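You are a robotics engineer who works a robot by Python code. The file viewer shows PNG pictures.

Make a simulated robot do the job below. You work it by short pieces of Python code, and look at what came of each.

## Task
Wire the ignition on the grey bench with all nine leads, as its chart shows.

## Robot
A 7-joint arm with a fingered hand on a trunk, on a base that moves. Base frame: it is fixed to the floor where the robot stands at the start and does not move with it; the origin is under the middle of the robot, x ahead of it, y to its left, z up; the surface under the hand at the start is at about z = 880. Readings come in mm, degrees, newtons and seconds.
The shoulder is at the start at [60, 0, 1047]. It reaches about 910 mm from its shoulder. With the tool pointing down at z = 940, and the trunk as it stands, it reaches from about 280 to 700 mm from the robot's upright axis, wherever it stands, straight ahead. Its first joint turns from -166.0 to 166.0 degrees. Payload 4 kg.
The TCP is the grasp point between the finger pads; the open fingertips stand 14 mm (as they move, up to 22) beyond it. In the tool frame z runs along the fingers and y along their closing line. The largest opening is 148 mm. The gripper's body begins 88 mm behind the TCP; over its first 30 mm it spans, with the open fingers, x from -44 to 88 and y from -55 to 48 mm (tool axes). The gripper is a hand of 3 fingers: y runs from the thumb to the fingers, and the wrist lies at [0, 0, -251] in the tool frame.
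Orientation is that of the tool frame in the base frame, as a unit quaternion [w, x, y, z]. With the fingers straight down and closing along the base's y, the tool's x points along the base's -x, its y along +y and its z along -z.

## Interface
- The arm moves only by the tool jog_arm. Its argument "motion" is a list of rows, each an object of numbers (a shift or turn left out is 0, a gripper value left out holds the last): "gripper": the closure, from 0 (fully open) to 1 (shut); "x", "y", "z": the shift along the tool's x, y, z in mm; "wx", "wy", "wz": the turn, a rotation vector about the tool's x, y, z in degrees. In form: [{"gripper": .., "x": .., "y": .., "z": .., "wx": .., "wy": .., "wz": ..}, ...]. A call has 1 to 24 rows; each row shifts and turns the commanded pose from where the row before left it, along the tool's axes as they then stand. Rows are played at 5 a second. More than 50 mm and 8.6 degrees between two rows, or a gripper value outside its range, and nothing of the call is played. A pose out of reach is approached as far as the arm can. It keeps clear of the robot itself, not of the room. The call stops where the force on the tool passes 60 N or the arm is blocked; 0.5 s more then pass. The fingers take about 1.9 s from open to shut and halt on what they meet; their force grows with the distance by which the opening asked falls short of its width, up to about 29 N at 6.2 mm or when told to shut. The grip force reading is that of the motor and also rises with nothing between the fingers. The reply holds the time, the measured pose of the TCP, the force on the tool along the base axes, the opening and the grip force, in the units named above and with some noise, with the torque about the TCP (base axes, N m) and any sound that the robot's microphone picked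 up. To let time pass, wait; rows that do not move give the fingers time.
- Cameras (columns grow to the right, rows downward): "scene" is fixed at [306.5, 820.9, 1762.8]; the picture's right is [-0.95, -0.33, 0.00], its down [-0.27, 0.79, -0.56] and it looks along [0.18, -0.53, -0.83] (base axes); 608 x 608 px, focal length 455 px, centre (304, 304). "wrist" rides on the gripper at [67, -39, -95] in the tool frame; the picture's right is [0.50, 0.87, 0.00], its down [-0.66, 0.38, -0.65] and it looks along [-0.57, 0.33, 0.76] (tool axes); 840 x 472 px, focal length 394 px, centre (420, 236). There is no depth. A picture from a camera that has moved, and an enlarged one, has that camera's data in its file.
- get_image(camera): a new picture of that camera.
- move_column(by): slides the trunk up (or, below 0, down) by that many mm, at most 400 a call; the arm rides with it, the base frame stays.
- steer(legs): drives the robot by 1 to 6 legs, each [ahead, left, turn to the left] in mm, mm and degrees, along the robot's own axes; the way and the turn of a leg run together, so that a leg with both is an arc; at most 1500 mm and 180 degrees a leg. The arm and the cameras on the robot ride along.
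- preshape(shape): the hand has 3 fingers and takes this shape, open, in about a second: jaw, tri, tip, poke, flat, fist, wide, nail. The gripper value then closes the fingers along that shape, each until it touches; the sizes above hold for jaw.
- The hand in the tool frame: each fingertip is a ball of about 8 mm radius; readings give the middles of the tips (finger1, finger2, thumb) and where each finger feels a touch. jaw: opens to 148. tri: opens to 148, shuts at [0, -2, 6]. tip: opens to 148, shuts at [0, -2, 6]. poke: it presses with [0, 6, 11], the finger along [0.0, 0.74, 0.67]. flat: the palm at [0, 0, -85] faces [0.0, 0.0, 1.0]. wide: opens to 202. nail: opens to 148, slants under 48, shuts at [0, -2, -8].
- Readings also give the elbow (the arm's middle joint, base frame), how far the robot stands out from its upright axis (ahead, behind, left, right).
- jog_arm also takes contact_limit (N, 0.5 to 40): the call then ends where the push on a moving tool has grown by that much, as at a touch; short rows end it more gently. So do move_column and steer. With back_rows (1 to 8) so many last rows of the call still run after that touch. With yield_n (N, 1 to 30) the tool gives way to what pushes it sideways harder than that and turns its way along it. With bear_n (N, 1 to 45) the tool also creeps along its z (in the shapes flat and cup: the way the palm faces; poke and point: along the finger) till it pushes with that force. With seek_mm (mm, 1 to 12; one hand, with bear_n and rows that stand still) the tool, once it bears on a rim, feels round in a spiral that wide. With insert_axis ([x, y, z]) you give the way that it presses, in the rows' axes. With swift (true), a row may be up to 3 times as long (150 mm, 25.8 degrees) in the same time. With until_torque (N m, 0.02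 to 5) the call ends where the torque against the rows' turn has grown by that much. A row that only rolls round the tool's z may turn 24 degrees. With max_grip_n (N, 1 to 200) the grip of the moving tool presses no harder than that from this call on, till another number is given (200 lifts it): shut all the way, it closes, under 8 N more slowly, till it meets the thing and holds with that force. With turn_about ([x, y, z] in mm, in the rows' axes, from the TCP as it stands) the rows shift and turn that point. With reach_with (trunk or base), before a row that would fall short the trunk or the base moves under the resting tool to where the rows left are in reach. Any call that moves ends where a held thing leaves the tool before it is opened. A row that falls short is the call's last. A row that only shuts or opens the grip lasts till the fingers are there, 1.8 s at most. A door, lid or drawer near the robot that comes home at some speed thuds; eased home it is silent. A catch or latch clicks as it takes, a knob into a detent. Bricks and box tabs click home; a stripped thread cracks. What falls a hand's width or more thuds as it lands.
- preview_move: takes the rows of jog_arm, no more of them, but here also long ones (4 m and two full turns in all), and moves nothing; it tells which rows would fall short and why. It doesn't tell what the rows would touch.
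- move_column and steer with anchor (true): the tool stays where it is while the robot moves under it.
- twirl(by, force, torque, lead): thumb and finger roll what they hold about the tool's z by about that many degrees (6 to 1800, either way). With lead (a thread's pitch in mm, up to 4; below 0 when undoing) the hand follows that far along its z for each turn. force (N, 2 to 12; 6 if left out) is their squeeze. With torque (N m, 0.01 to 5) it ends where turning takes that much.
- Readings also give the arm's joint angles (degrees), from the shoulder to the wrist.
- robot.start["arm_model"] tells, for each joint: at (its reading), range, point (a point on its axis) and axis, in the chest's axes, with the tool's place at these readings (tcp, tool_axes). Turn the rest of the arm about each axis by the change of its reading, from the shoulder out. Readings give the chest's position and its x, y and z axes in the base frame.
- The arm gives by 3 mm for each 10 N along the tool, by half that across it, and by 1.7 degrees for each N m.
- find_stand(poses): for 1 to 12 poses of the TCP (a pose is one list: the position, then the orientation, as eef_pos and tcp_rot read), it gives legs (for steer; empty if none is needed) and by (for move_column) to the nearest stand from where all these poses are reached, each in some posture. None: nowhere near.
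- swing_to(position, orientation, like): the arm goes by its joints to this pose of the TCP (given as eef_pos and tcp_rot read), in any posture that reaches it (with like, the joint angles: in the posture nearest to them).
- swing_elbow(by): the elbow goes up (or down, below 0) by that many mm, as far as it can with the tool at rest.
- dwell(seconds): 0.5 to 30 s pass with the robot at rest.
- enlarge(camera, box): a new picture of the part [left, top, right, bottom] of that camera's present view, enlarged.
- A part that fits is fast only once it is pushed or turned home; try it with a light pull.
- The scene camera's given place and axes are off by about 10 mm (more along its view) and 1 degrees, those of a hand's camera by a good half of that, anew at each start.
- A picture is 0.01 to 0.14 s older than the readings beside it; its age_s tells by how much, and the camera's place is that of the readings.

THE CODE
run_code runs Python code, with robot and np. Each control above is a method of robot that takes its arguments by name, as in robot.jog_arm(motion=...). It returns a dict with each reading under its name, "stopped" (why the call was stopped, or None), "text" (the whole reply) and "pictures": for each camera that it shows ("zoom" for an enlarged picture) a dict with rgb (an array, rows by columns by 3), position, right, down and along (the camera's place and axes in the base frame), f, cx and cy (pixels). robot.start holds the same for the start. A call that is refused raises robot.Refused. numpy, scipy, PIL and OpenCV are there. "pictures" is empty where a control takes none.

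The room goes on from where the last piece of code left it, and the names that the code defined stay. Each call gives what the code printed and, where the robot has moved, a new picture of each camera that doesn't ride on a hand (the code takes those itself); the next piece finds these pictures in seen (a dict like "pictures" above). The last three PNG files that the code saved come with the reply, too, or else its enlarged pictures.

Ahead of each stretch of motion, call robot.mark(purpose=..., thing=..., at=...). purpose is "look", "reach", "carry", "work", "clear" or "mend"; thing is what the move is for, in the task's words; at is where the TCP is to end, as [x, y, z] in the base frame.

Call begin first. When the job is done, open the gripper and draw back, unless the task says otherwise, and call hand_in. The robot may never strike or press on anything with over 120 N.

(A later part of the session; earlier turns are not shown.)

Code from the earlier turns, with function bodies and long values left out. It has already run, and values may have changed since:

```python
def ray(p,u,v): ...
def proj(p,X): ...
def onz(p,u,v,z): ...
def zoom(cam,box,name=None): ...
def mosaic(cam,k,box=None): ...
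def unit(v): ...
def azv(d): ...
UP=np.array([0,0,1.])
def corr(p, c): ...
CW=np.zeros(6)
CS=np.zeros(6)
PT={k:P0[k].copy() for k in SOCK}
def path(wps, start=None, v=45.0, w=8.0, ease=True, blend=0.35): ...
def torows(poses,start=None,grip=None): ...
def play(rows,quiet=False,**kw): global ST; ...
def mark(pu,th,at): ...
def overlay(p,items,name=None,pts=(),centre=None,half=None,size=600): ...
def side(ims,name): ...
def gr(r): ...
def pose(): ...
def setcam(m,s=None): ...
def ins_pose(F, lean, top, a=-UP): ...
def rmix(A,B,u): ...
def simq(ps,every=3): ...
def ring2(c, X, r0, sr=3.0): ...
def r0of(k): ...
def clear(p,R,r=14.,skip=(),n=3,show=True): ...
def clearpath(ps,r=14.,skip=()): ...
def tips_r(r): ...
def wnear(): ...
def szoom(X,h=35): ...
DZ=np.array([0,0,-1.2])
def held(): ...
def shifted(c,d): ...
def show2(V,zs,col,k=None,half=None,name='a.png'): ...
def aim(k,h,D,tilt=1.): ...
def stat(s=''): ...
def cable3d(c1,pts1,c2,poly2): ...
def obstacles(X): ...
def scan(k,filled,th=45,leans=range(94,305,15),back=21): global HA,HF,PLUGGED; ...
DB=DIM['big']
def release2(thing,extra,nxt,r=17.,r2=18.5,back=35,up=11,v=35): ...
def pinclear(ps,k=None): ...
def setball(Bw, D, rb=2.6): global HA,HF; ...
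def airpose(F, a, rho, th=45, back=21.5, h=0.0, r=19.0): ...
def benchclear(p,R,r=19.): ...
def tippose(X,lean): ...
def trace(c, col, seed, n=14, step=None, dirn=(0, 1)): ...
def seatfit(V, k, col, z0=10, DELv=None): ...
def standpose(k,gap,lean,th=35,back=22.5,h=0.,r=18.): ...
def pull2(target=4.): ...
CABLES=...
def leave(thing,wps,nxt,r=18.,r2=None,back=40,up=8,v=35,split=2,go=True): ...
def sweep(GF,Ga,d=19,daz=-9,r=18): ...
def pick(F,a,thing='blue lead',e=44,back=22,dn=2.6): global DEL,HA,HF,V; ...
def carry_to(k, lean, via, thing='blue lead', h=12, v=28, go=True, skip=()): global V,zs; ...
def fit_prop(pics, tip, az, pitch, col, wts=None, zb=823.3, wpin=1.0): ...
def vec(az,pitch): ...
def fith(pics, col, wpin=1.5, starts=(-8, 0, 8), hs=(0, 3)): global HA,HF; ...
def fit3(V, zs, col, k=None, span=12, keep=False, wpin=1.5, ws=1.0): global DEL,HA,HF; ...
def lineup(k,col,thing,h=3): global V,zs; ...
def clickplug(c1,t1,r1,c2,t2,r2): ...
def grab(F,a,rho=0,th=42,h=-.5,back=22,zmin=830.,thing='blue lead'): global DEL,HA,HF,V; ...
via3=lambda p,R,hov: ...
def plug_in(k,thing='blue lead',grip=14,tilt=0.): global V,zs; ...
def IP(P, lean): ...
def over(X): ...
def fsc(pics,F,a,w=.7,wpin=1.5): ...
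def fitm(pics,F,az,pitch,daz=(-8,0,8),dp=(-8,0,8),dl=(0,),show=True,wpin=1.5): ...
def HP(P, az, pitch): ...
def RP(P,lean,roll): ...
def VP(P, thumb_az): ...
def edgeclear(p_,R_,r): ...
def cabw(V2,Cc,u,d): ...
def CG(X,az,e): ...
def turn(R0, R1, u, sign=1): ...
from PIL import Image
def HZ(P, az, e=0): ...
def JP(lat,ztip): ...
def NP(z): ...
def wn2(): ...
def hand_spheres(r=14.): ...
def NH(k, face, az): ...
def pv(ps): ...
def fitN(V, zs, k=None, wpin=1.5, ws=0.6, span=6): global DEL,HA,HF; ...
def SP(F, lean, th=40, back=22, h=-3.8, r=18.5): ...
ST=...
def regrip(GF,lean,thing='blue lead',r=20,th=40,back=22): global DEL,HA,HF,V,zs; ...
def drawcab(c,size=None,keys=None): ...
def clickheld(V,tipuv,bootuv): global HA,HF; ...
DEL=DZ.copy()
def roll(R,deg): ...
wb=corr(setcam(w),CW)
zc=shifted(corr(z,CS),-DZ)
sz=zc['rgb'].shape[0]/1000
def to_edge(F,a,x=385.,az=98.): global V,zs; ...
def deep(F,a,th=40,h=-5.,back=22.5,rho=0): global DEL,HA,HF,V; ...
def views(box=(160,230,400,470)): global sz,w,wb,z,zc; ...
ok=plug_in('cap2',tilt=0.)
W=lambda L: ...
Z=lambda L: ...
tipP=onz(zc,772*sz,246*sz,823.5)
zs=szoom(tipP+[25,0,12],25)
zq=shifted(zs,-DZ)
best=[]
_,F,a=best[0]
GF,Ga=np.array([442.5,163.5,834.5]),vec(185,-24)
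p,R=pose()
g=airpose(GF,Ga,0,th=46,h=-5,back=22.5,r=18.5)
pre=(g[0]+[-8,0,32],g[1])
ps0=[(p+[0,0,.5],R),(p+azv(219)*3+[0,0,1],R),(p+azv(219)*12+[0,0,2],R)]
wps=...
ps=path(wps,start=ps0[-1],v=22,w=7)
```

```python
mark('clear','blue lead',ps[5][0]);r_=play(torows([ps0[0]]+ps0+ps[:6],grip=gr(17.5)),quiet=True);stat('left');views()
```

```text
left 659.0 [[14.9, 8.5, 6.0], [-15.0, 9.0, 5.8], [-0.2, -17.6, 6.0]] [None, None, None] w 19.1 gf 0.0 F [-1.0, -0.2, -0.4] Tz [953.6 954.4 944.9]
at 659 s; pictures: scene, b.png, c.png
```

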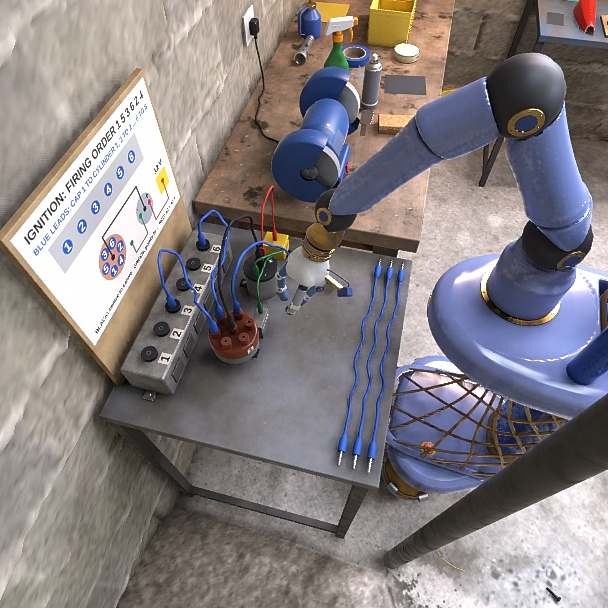

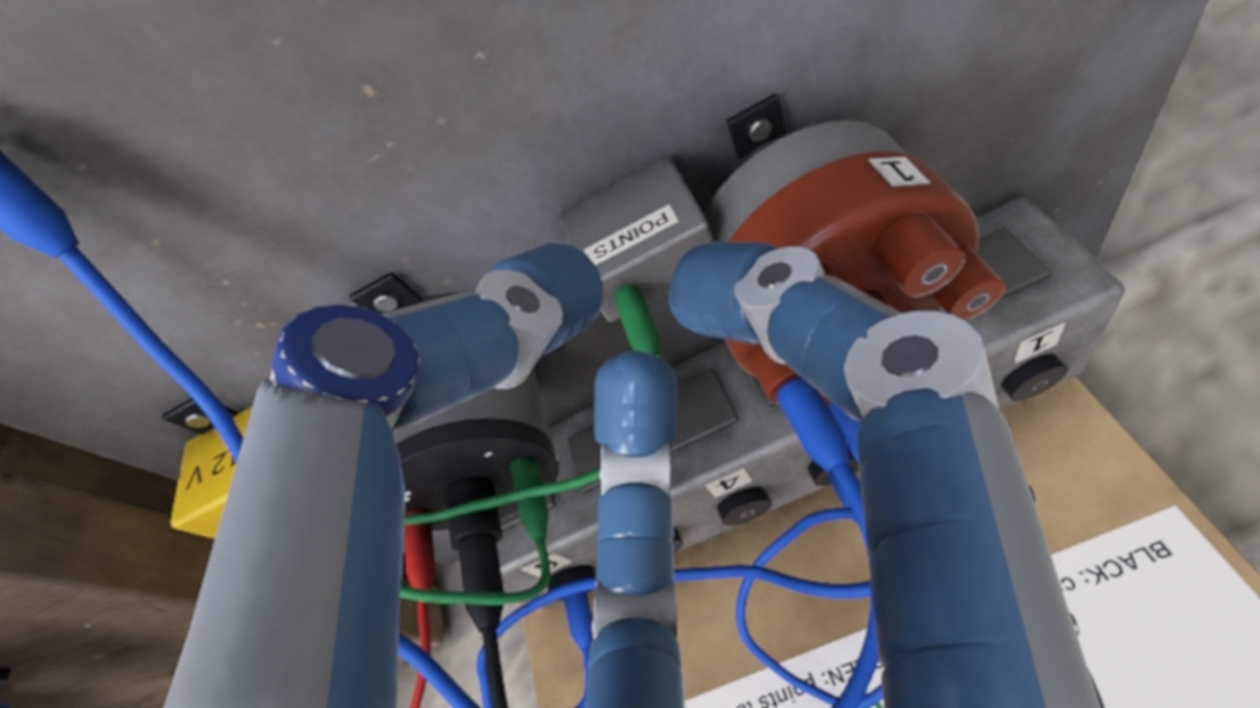

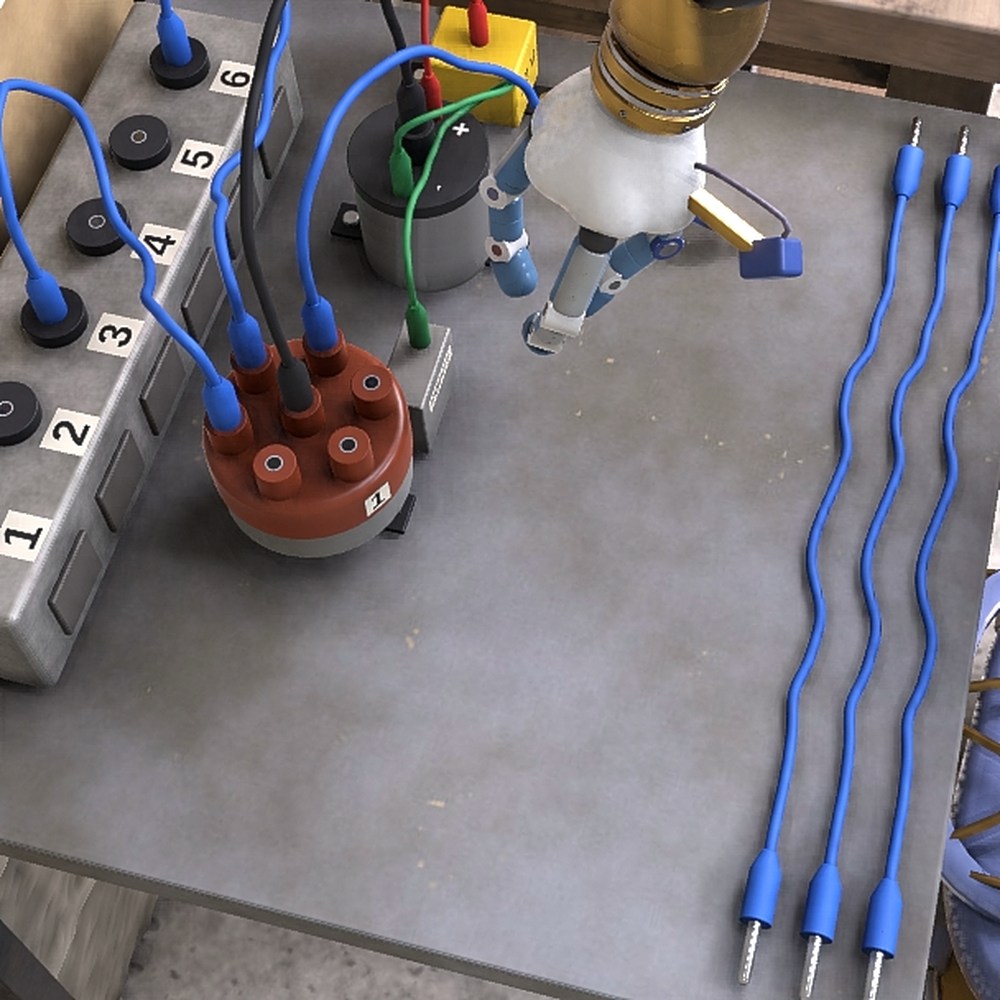

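```python
print(proj(wb,GF-Ga*36)*1.5,[ (proj(wb,np.array(x,float))*1.5).round() for x in CABLES['blue2'][-4:]])
o,d=ray(wb,65/1.5,250/1.5);B=GF-Ga*36;print(B,o+d*((B-o)@d))
mark('reach','blue lead',g[0]);r_=play(torows(ps[6:],grip=gr(20)),quiet=True);stat('over')
views((230,215,390,375));V=wnear();zs=szoom(GF,28)
F,a=fitm([V,shifted(zs,-DZ)],GF,185,-24,daz=(-6,0,6),dp=(-4,4))
```

```text
[ 74.6 250.4] [array([474., 701.]), array([329., 557.]), array([245., 431.]), array([152., 329.])]
[475.3 166.4 849.1] [473.6 165.  849.7]
over 661.8 [[16.5, 9.7, 6.1], [-17.2, 10.6, 6.0], [-0.4, -20.1, 6.0]] [None, None, None] w 23.5 gf 0.1 F [-1.1, 0.0, -0.8] Tz [869.8 869.4 880.2]  
face [442.1 161.2 832.7] az -178.9 pitch -21.5 tip [414.2 160.7 821.7] [1.89, 1.87, 1.86, 1.85, 1.83]
at 662 s; pictures: scene, b.png, c.png, a.png
```

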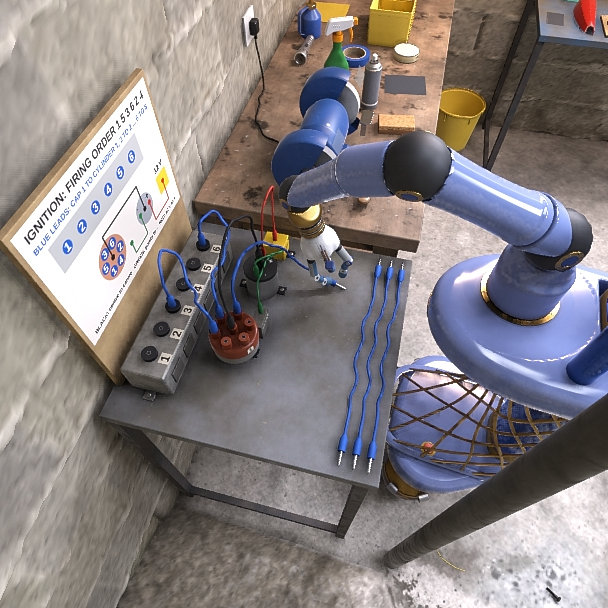

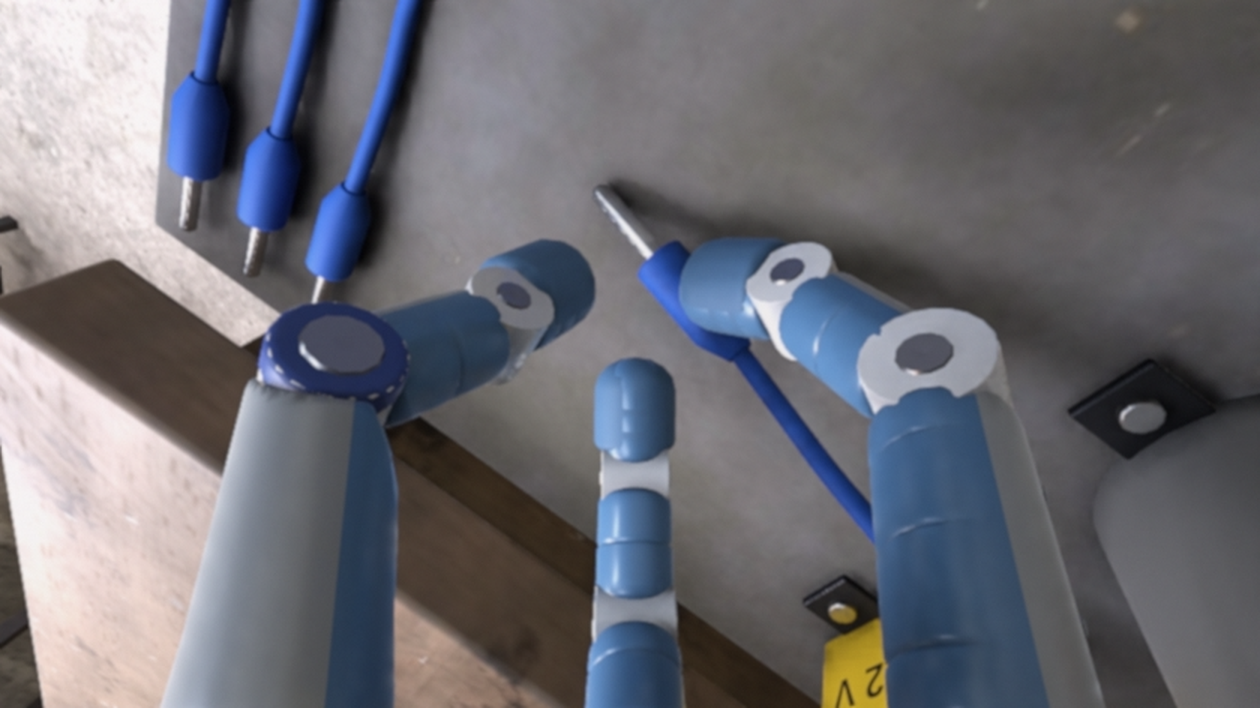

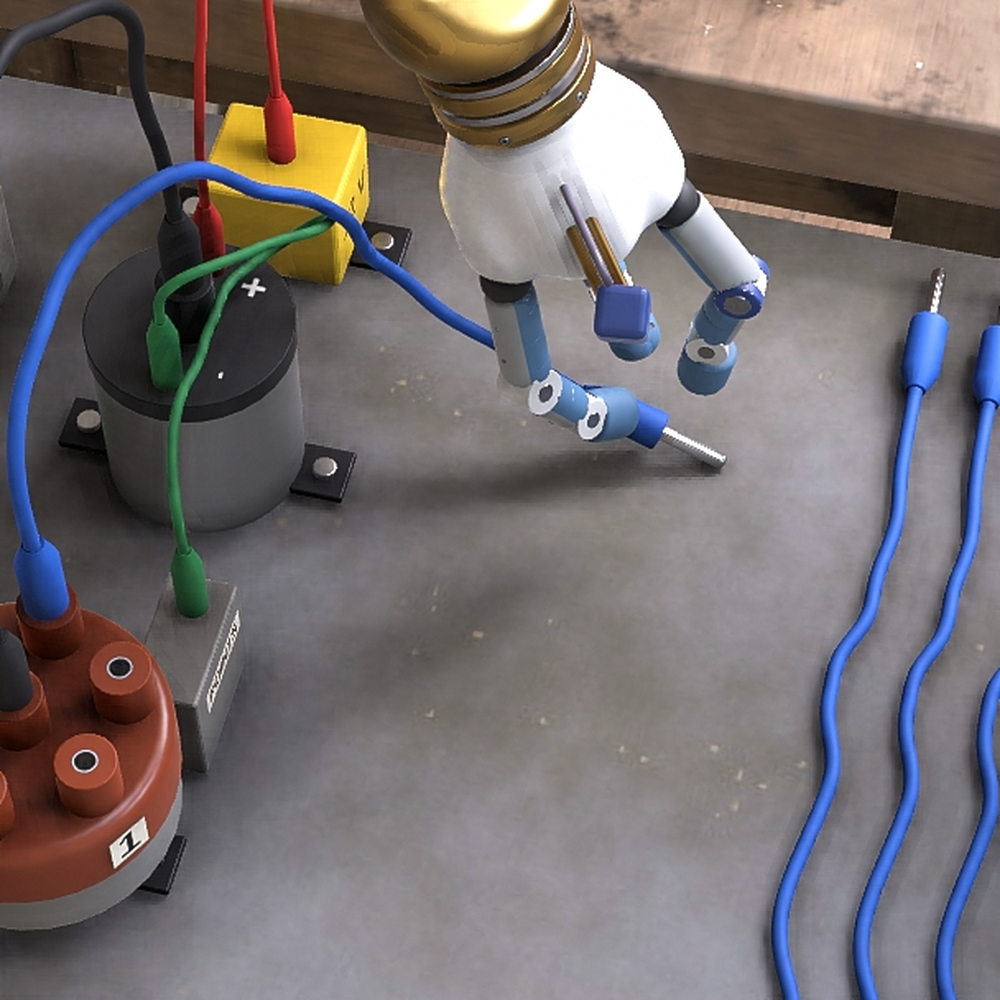

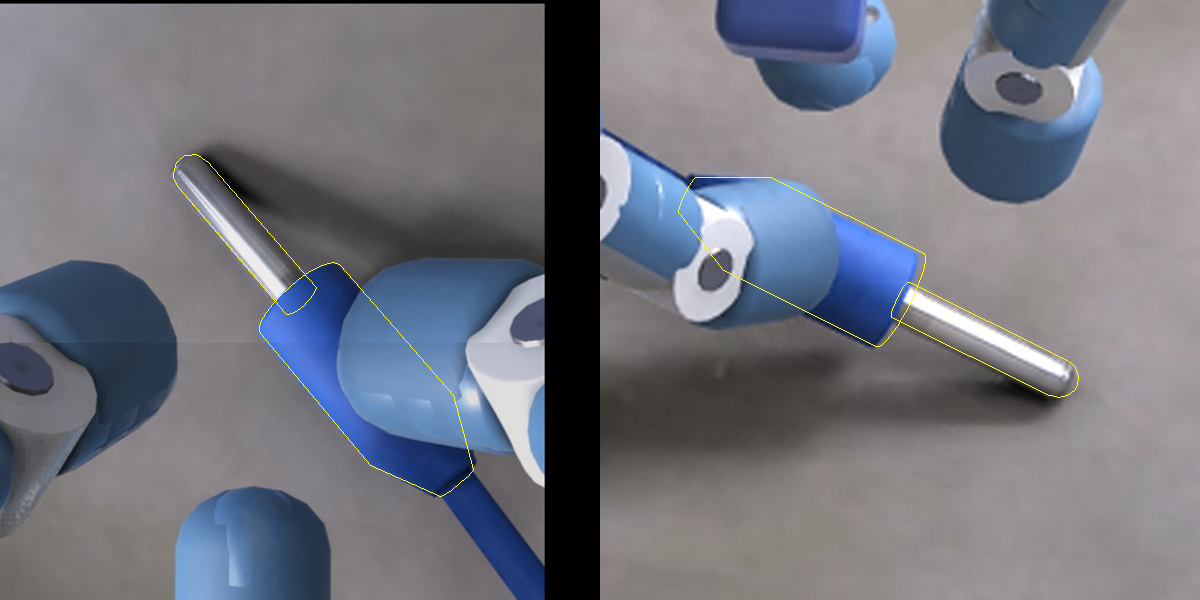

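```python
GF,Ga=F.copy(),a.copy();g=airpose(GF,Ga,0,th=43,h=-4.6,back=22.5,r=18.5);clear(*g,20,n=3)
ps=path([(g[0]+[-4,0,16],g[1])],v=10,w=4);play(torows(ps),quiet=True)
h_=deep(GF,Ga,th=43,h=-4.6,back=22.5)
```

```text
[(2.6, 'cable red', 'wrist'), (10.1, 'cable blue2', 'f1-palm'), (20.8, 'cable green', 'palm')]
in 664.6 [[16.5, 9.7, 6.1], [-17.2, 10.6, 6.0], [-0.4, -20.1, 6.0]] [None, None, None] w 23.5 gf 0.1 F [-0.3, 0.0, -1.4] Tz [835.7 835.3 848.6]  
shut 665.8 [[13.8, 5.9, 4.6], [-12.9, 6.9, 5.0], [-0.1, -14.6, 4.9]] [[7.8, 4.9, 3.0], [-7.5, 5.3, 3.9], [-1.3, -11.0, 8.5]] w 17.2 gf 8.7 F [-1.0, -0.3, 0.5] Tz [839.1 838.2 847.6]  
held: h -2.7 side 0.0 theta 42.8 yaw -2.5 grip 19.0 scores [1.6, 1.59, 1.33, 1.46, 1.59, 1.59]
at 666 s; pictures: scene, a.png
```

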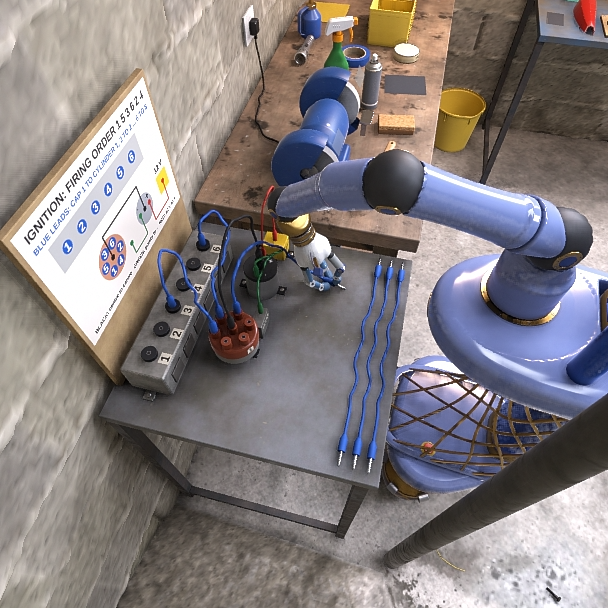

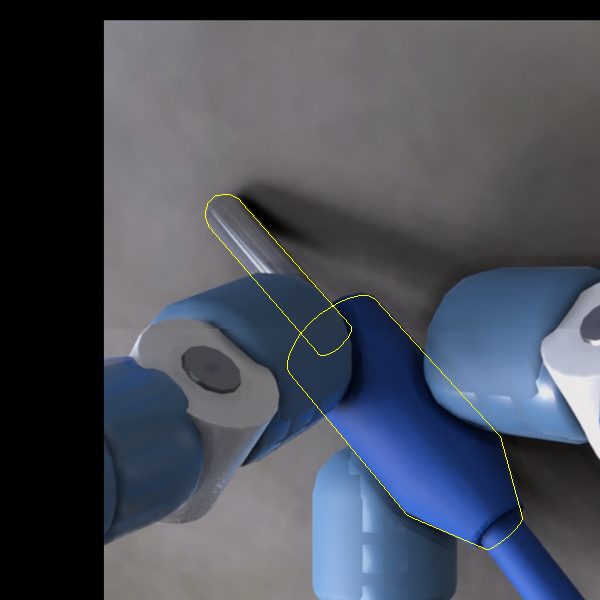

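```python
k='cy2';CABLES.pop('blue2',None);p,R=pose()
for lean in(160,168,176,184):
    g=ins_pose(PT[k]-DEL,lean,'thumb');print(lean,np.linalg.norm(g[0]-251*g[1][:,2]-[49,172,1146]).round(),end=' ');clear(*g,r=14,n=3,skip=('t'+k,'block'))
lean=170;hov=ins_pose(PT[k]+[0,0,42]-DEL,lean,'thumb');A=IP([475,290,1020],186)
wps=[(p+[-10,2,40],R),(np.array([448,205,950.]),rmix(R,A[1],.45)),A,IP([520,440,1060],182),IP([620,492,1065],178),IP([745,480,1035],172)]
ps=path(wps,v=30,w=7);clearpath(ps,14);pinclear(ps);simq(ps+[hov],3);t=pv(ps+[hov,ins_pose(PT[k]-DEL,lean,'thumb')]);print(t)
if 'every row' in t:
    mark('carry','blue lead',hov[0]);play(torows(ps),quiet=True);stat('near')
    V=wnear();show2(V,None,'blue');views((110,220,310,420))
```

```text
160 640.0 [(22.0, 'plug cy3', 'f2-tip'), (25.8, 'cable blue3', 'f2-tip'), (28.8, 'tcy3', 'f2-tip')]
168 622.0 [(19.6, 'plug cy3', 'f2-tip'), (22.4, 'cable blue3', 'f2-mid'), (28.0, 'tcy3', 'f2-tip')]
176 607.0 [(15.1, 'cable blue3', 'palm'), (18.1, 'plug cy3', 'f2-tip'), (24.9, 'plug cap3', 'thumb-palm')]
184 596.0 [(4.4, 'cable blue3', 'thumb-palm'), (13.3, 'cable black', 'wrist'), (15.7, 'plug cap3', 'thumb-palm')]
clearance [10, 34, 63, 77, 81, 84, 85, 88, 94, 103, 114, 120, 120, 113, 101, 92, 83, 74, 61, 53, 54, 55, 57, 67, 70, 70, 72]
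[(10.0, 'cable red', 'wrist'), (28.4, 'cable green', 'palm'), (44.0, 'cable black', 'wrist')]
pin clearance [142, 141, 134, 127, 122, 117, 114, 112, 114, 119, 117, 107, 101, 98, 91, 91, 87, 80, 72, 70, 68, 63, 62, 71, 80, 73, 70]
[455.3 163.5 859.7] [-24.  59. -36.  90.  31.  69. -24.] 0.0 elbow [ 336.   272.7 1291.2] wrist [ 564.   164.3 1086. ] cam [460.3 230.2 962.5]
[448.4 183.1 915. ] [-31.  43. -40. 107.  32.  55. -27.] 0.0 elbow [ 273.8  281.2 1372.3] wrist [ 499.3  180.3 1160.7] cam [ 428.2  248.1 1016.9]
[451.4 214.  956.2] [-41.  26. -41. 124.  36.  32. -28.] 0.0 elbow [ 194.1  264.7 1436.2] wrist [ 414.3  205.4 1204.3] cam [ 396.8  276.7 1046.3]
[465.  258.6 994.2] [-43.  13. -31. 136.  44.   5. -31.] 0.0 elbow [ 139.9  229.9 1466.2] wrist [ 344.5  244.3 1213.9] cam [ 382.2  319.3 1061.2]
[ 483.   316.9 1026.1] [-46.  12. -21. 138.  51. -13. -29.] 0.0 elbow [ 127.4  233.4 1468.8] wrist [ 316.1  301.5 1212.9] cam [ 387.9  377.8 1073.7]
[ 506.8  395.9 1048.2] [-54.  17. -19. 125.  98. -17. -66.] 0.0 elbow [ 134.   269.  1458.1] wrist [ 336.6  386.5 1232.5] cam [ 413.1  460.2 1094.5]
[ 554.9  458.1 1061.7] [-48.  26.  -9. 107. 120. -25. -86.] 0.0 elbow [ 171.4  298.2 1434. ] wrist [ 384.4  456.3 1246. ] cam [ 464.2  526.5 1108. ]
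[ 633.3  488.4 1060.7] [-40.  38.  -3.  85. 130. -33. -98.] 0.0 elbow [ 229.7  321.  1388.5] wrist [ 463.   496.3 1244.9] cam [ 546.7  561.8 1106.9]
[ 717.   482.7 1041.7] [ -33.   52.    1.   61.  135.  -40. -108.] 0.0 elbow [ 290.   328.6 1321.8] wrist [ 547.6  502.4 1225.9] cam [ 635.7  562.  1087.9]
[751.1 451.9 976. ] [ -31.   62.   -1.   55.  135.  -37. -106.] 0.0 elbow [ 318.4  329.7 1272.6] wrist [ 583.2  481.5 1160.3] cam [ 674.5  535.8 1022.2]
every row is in reach
near 672.2 [[12.2, 6.8, 5.0], [-12.4, 7.1, 4.9], [0.2, -12.9, 4.0]] [[7.9, 6.4, 3.6], [-7.3, 5.1, 4.2], [0.1, -7.0, 6.7]] w 17.0 gf 9.3 F [-0.3, 0.4, -0.8] Tz [1035.  1034.2 1021.8]
at 672 s; pictures: scene, a.png, b.png, c.png
```

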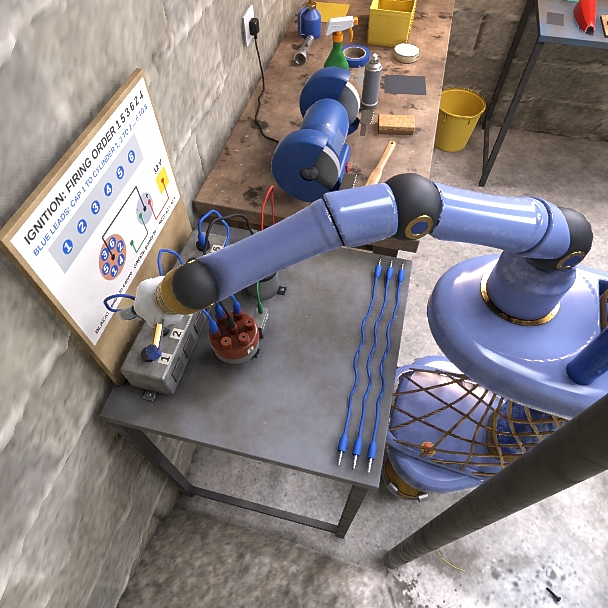

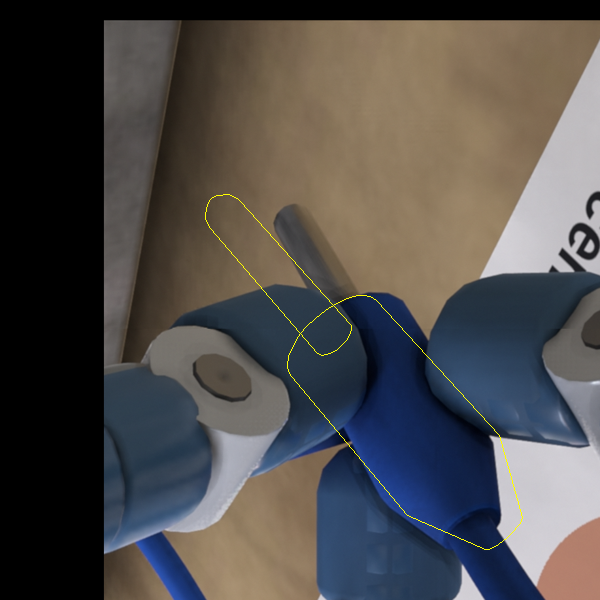

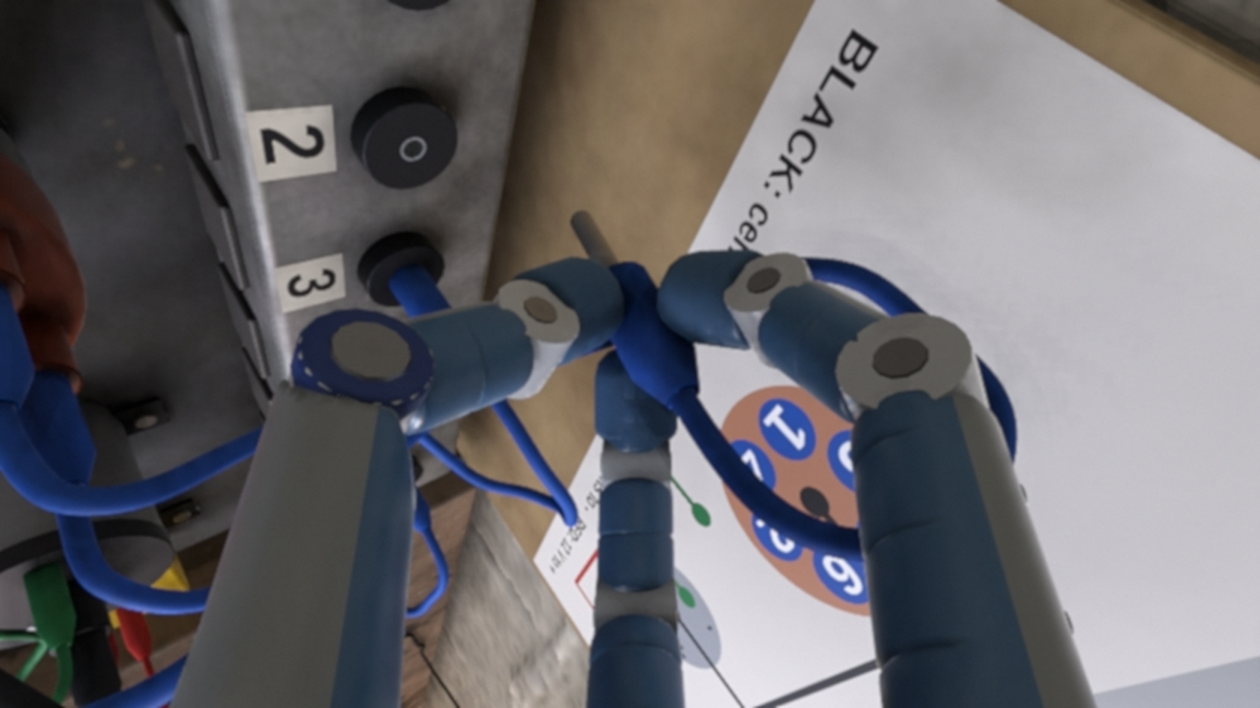

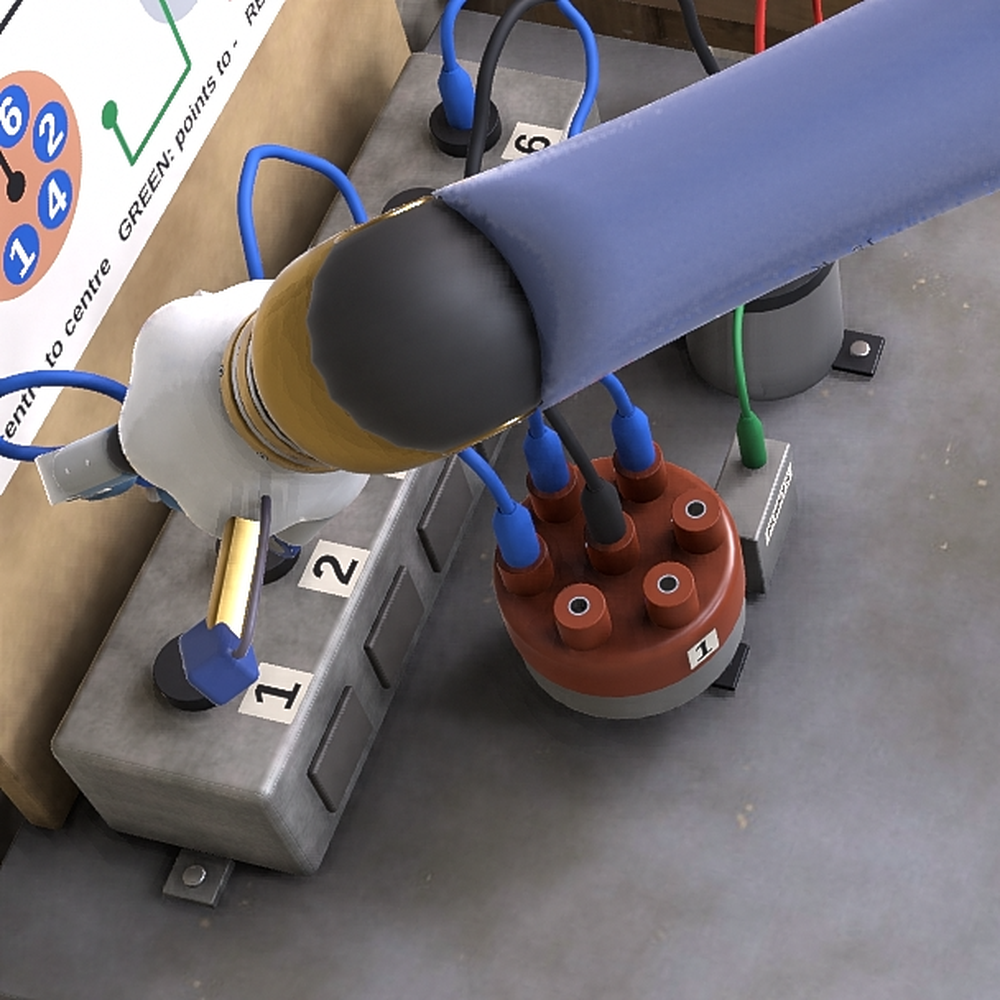

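```python
fith([V],'blue',starts=(-8,0,8,14),hs=(-2,0));show2(V,None,'blue')
z2=corr(zoom('scene',[85,260,205,380]),CS);Image.fromarray(z2['rgb']).resize((1000,1000),Image.LANCZOS).save('c.png')
Vb=corr(setcam(mosaic('wrist',2)),CW);Image.fromarray(Vb['rgb']).save('b.png')
```

```text
held: h -4.8 side 1.0 theta 26.0 yaw -2.7 grip 19.1 scores [1.26, 0.79, 1.7, 1.55, 1.7, 1.59, 1.7, 1.7]
at 672 s; pictures: a.png, c.png, b.png
```

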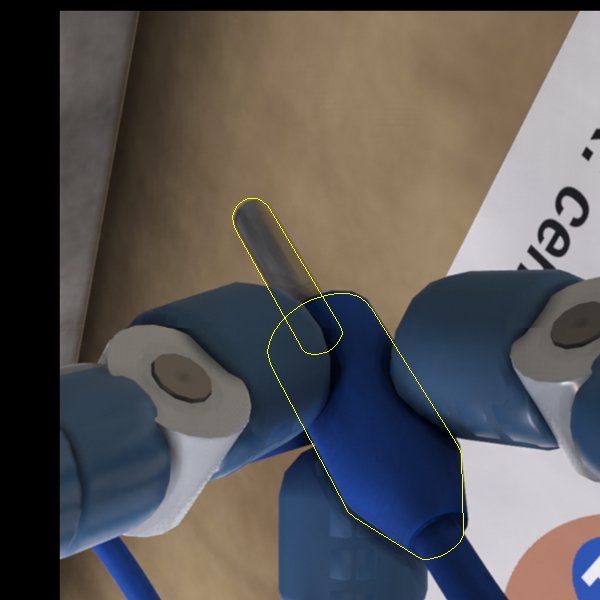

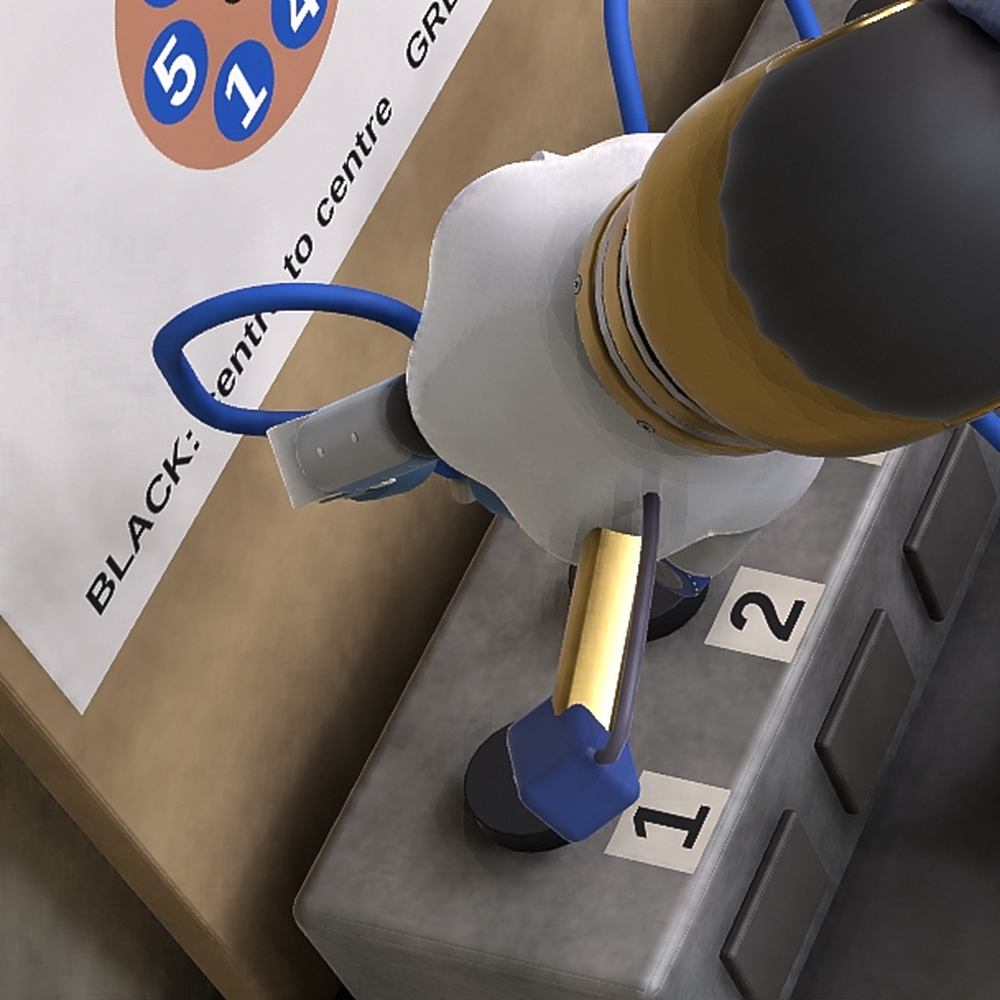

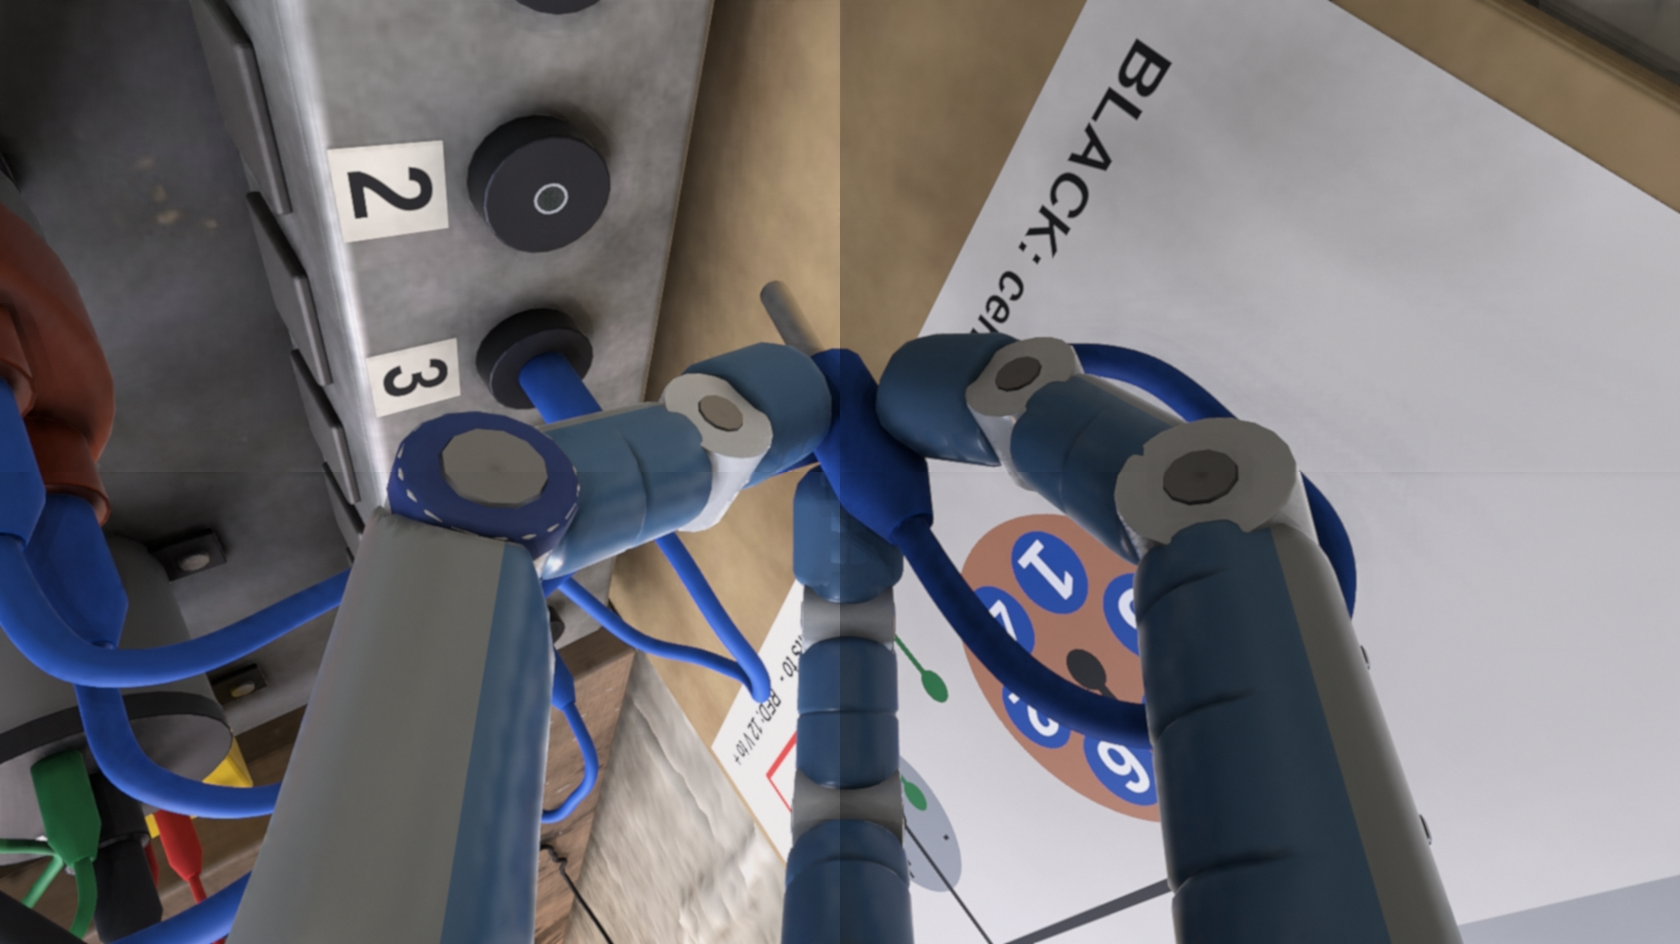

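```python
def TP(k,face,lean,tilt=0.):  # as ins_pose, but the plug's top may lean back towards the hand by tilt degrees
    a_=unit(-UP-azv(lean)*np.tan(np.radians(tilt)));tip=PT[k]+UP*(face-30)-DEL;return ins_pose(tip-a_*30,lean,'thumb',a=a_)
p,R=pose()
for lean,tilt in((172,0),(172,4),(178,0),(178,4),(184,0)):
    hov=TP(k,42,lean,tilt);g=TP(k,0,lean,tilt);ps=path([hov,g],v=20,w=5)
    print(lean,tilt,[np.linalg.norm(x[0]-251*x[1][:,2]-[49,172,1146]).round() for x in(hov,g)],pv(ps)[:110],end=' ');clear(*g,r=14,n=2,skip=('t'+k,'block'))
```

```text
172 0 [np.float64(666.0), np.float64(663.0)] every row is in reach [(11.0, 'cable blue3', 'f2-mid'), (15.0, 'plug cy3', 'f2-mid')]
172 4 [np.float64(649.0), np.float64(648.0)] every row is in reach [(16.4, 'cable blue3', 'f2-mid'), (17.4, 'plug cy3', 'f2-tip')]
178 0 [np.float64(659.0), np.float64(657.0)] every row is in reach [(7.3, 'cable blue3', 'f2-mid'), (13.9, 'plug cy3', 'f2-mid')]
178 4 [np.float64(642.0), np.float64(640.0)] every row is in reach [(11.9, 'cable blue3', 'f2-mid'), (15.4, 'plug cy3', 'f2-mid')]
184 0 [np.float64(655.0), np.float64(652.0)] every row is in reach [(4.6, 'cable blue3', 'f2-mid'), (13.3, 'plug cy3', 'f2-mid')]
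at 672 s; pictures: scene
```

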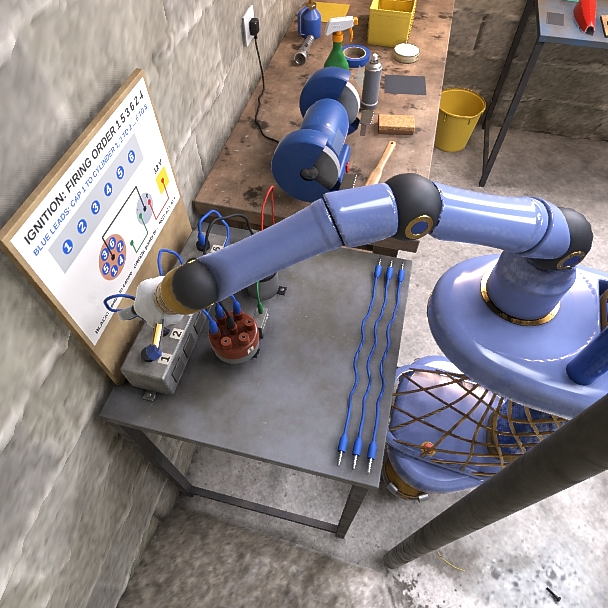

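```python
lean=175;hov=TP(k,39,lean,2);ps=path([(hov[0]+[0,4,18],hov[1]),hov],v=14,w=4);clearpath(ps,13);t=pv(ps);print(t)
if 'every row' in t:
    mark('carry','blue lead',hov[0]);play(torows(ps),quiet=True);stat('hover');print(ST['joint angles'])
    V=wnear();zs=szoom(held()[0]-[0,0,10],25);fit3(V,None,'blue',k,span=9);show2(V,zs,'blue',k);views((110,250,270,410))
```

```text
clearance [68, 60, 49, 38, 29, 24, 22]
[(21.5, 'cable blue3', 'f2-mid'), (35.9, 'plug cy3', 'f2-tip'), (40.8, 'tcy2', 'thumb-tip')]
every row is in reach
hover 674.1 [[12.2, 6.8, 5.0], [-12.4, 7.1, 4.9], [0.2, -12.9, 4.0]] [[8.0, 6.1, 4.0], [-7.2, 4.8, 4.5], [-0.5, -6.9, 7.6]] w 17.3 gf 9.3 F [0.4, -0.2, 0.0] Tz [973.9 973.  965. ]  
[-22.1, 70.8, 17.6, 31.6, 143.5, -57.3, -130.2]
cy2 ring 0.96 [-0.2 -0.4  0. ]
fit: change [-0.2, 0.2, 0.7, 9.9, -11.5, -0.1] scores [1.899999976158142] [1.76, 1.88, 1.32, 1.18, 1.15] theta 37.8 grip 18.5 off [0.8, -3.9, -1.9] DEL [ 0.2  0.4 -1.2] | tip [-8.1  9.9 10.2] tilt [-7.3, 10.9]
at 674 s; pictures: scene, a.png, b.png, c.png
```

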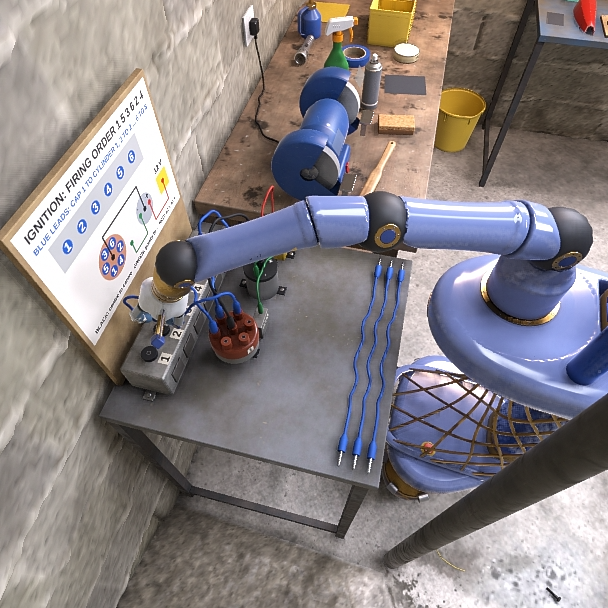

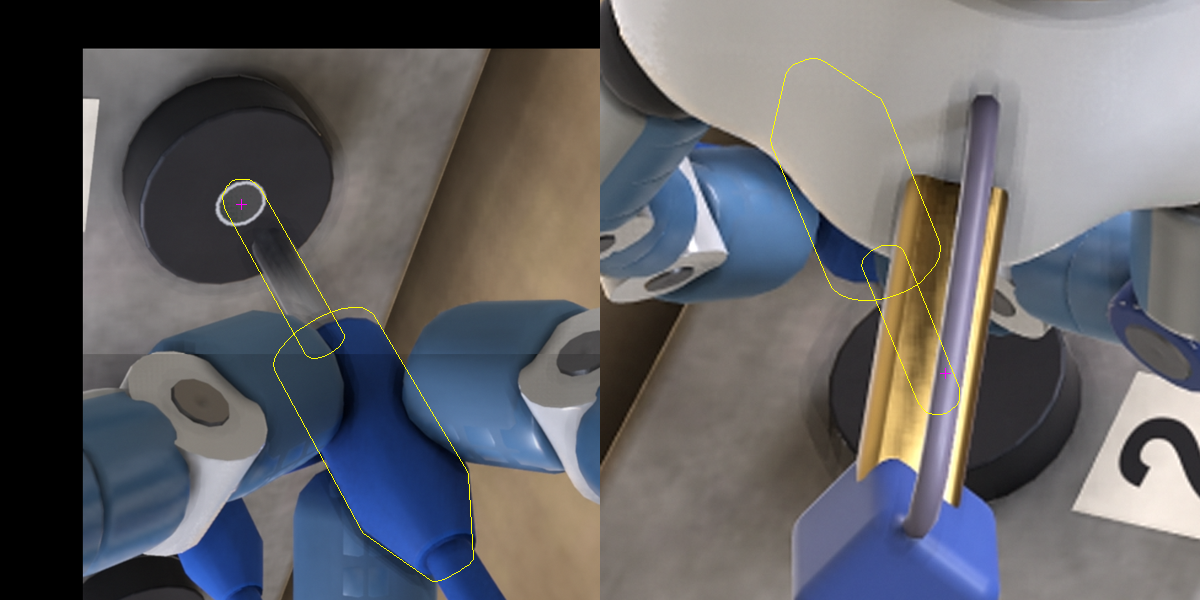

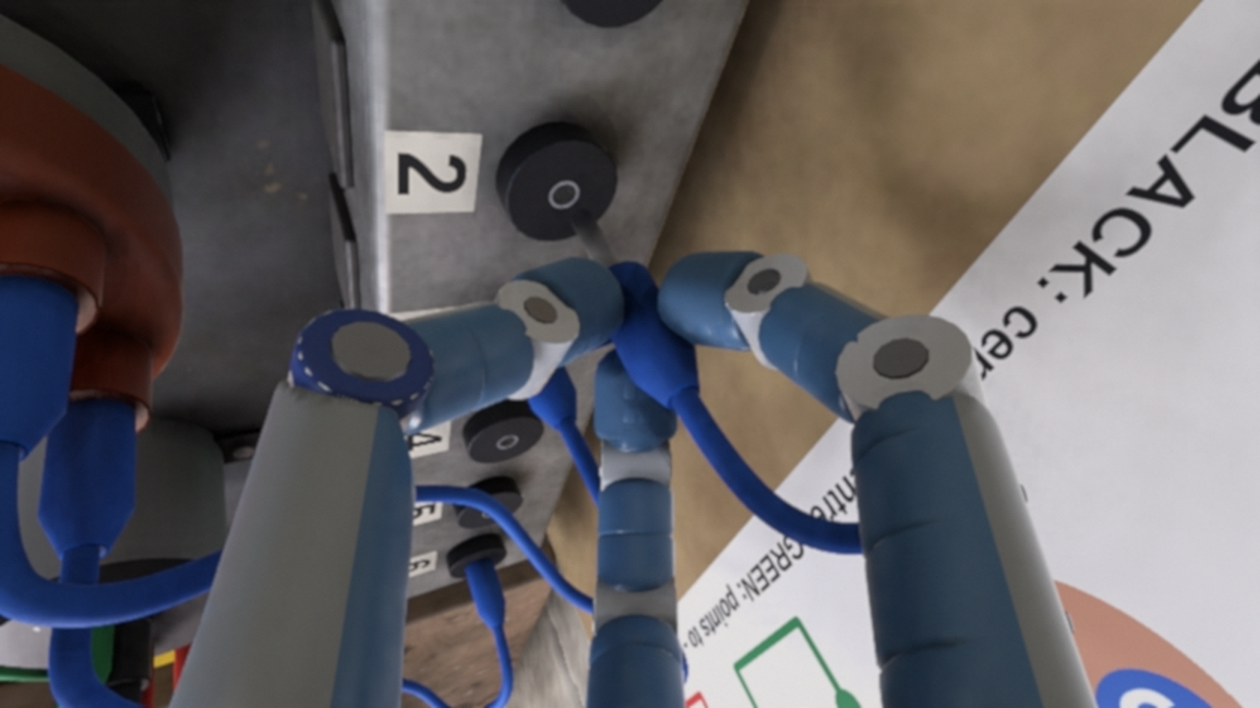

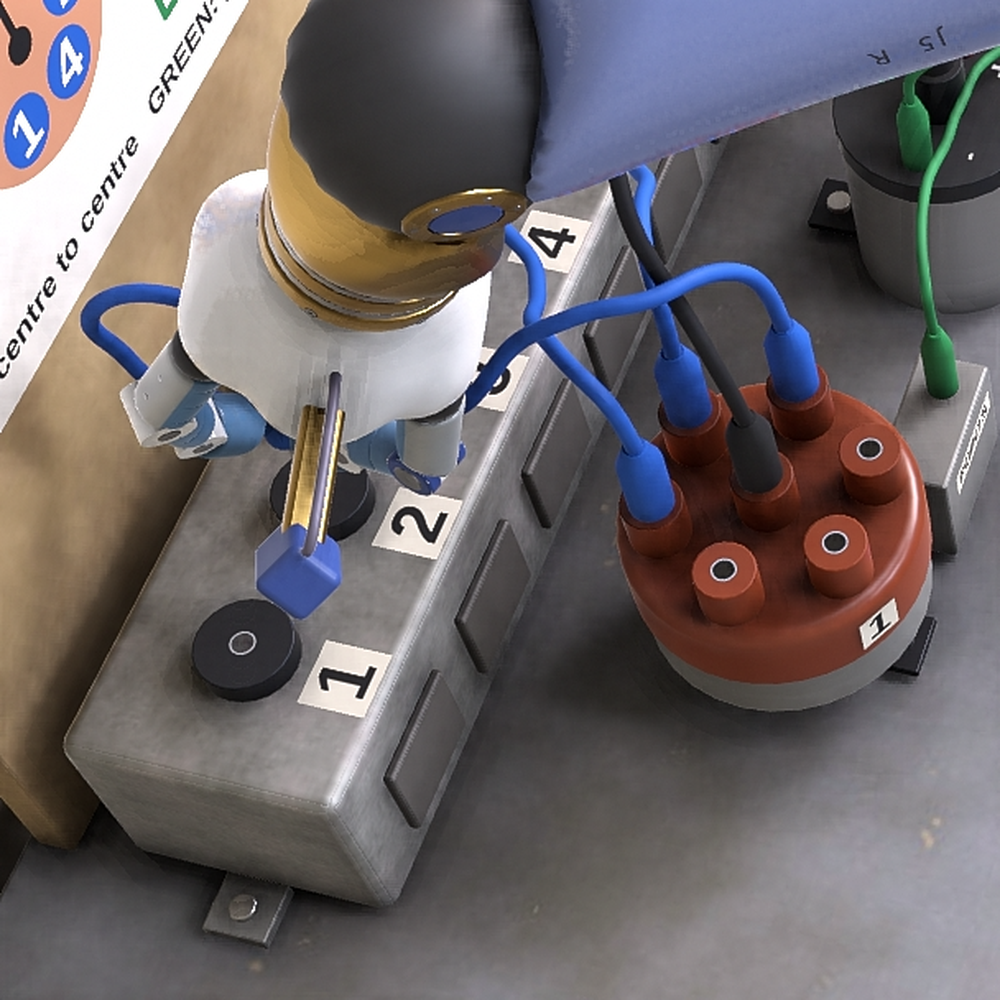

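```python
a_=unit(-UP-azv(lean)*np.tan(np.radians(2)));Fh=PT[k]+UP*9-DZ-a_*30;HF=hov[1].T@(Fh-hov[0]);HA=hov[1].T@a_
F,a=held();print(F+a*30-PT[k],DEL);show2(V,None,'blue',k,name='b.png')
g=aim(k,2.,DB,tilt=.3);mark('carry','blue lead',g[0]);play(torows(path([g],v=3.5,w=2)),quiet=True);stat()
V=wnear();F,a=held();print(F+a*30-PT[k]);X,s=ring2(V,PT[k]-DEL,r0of(k),4.);print(s,X+DEL-PT[k])
side([overlay(shifted(V,DEL),[(F,a,DB)],pts=[PT[k]],centre=PT[k]+[0,0,5],half=16),overlay(shifted(V,DEL),[],centre=PT[k]+[0,0,5],half=16)],'a.png')
```

```text
[-0.4  0.4  9.7] [ 0.2  0.4 -1.2]
 675.4 [[12.2, 6.8, 5.0], [-12.4, 7.1, 4.9], [0.2, -12.9, 4.0]] [[6.6, 6.4, 4.2], [-6.7, 4.8, 3.7], [0.6, -7.7, 7.3]] w 17.2 gf 8.8 F [-0.4, -0.5, -0.6] Tz [965.3 964.3 956.6]  
[-0.3 -0.6  1.1]
0.7894235253334045 [-0.5 -0.9  0. ]
at 676 s; pictures: scene, b.png, a.png
```

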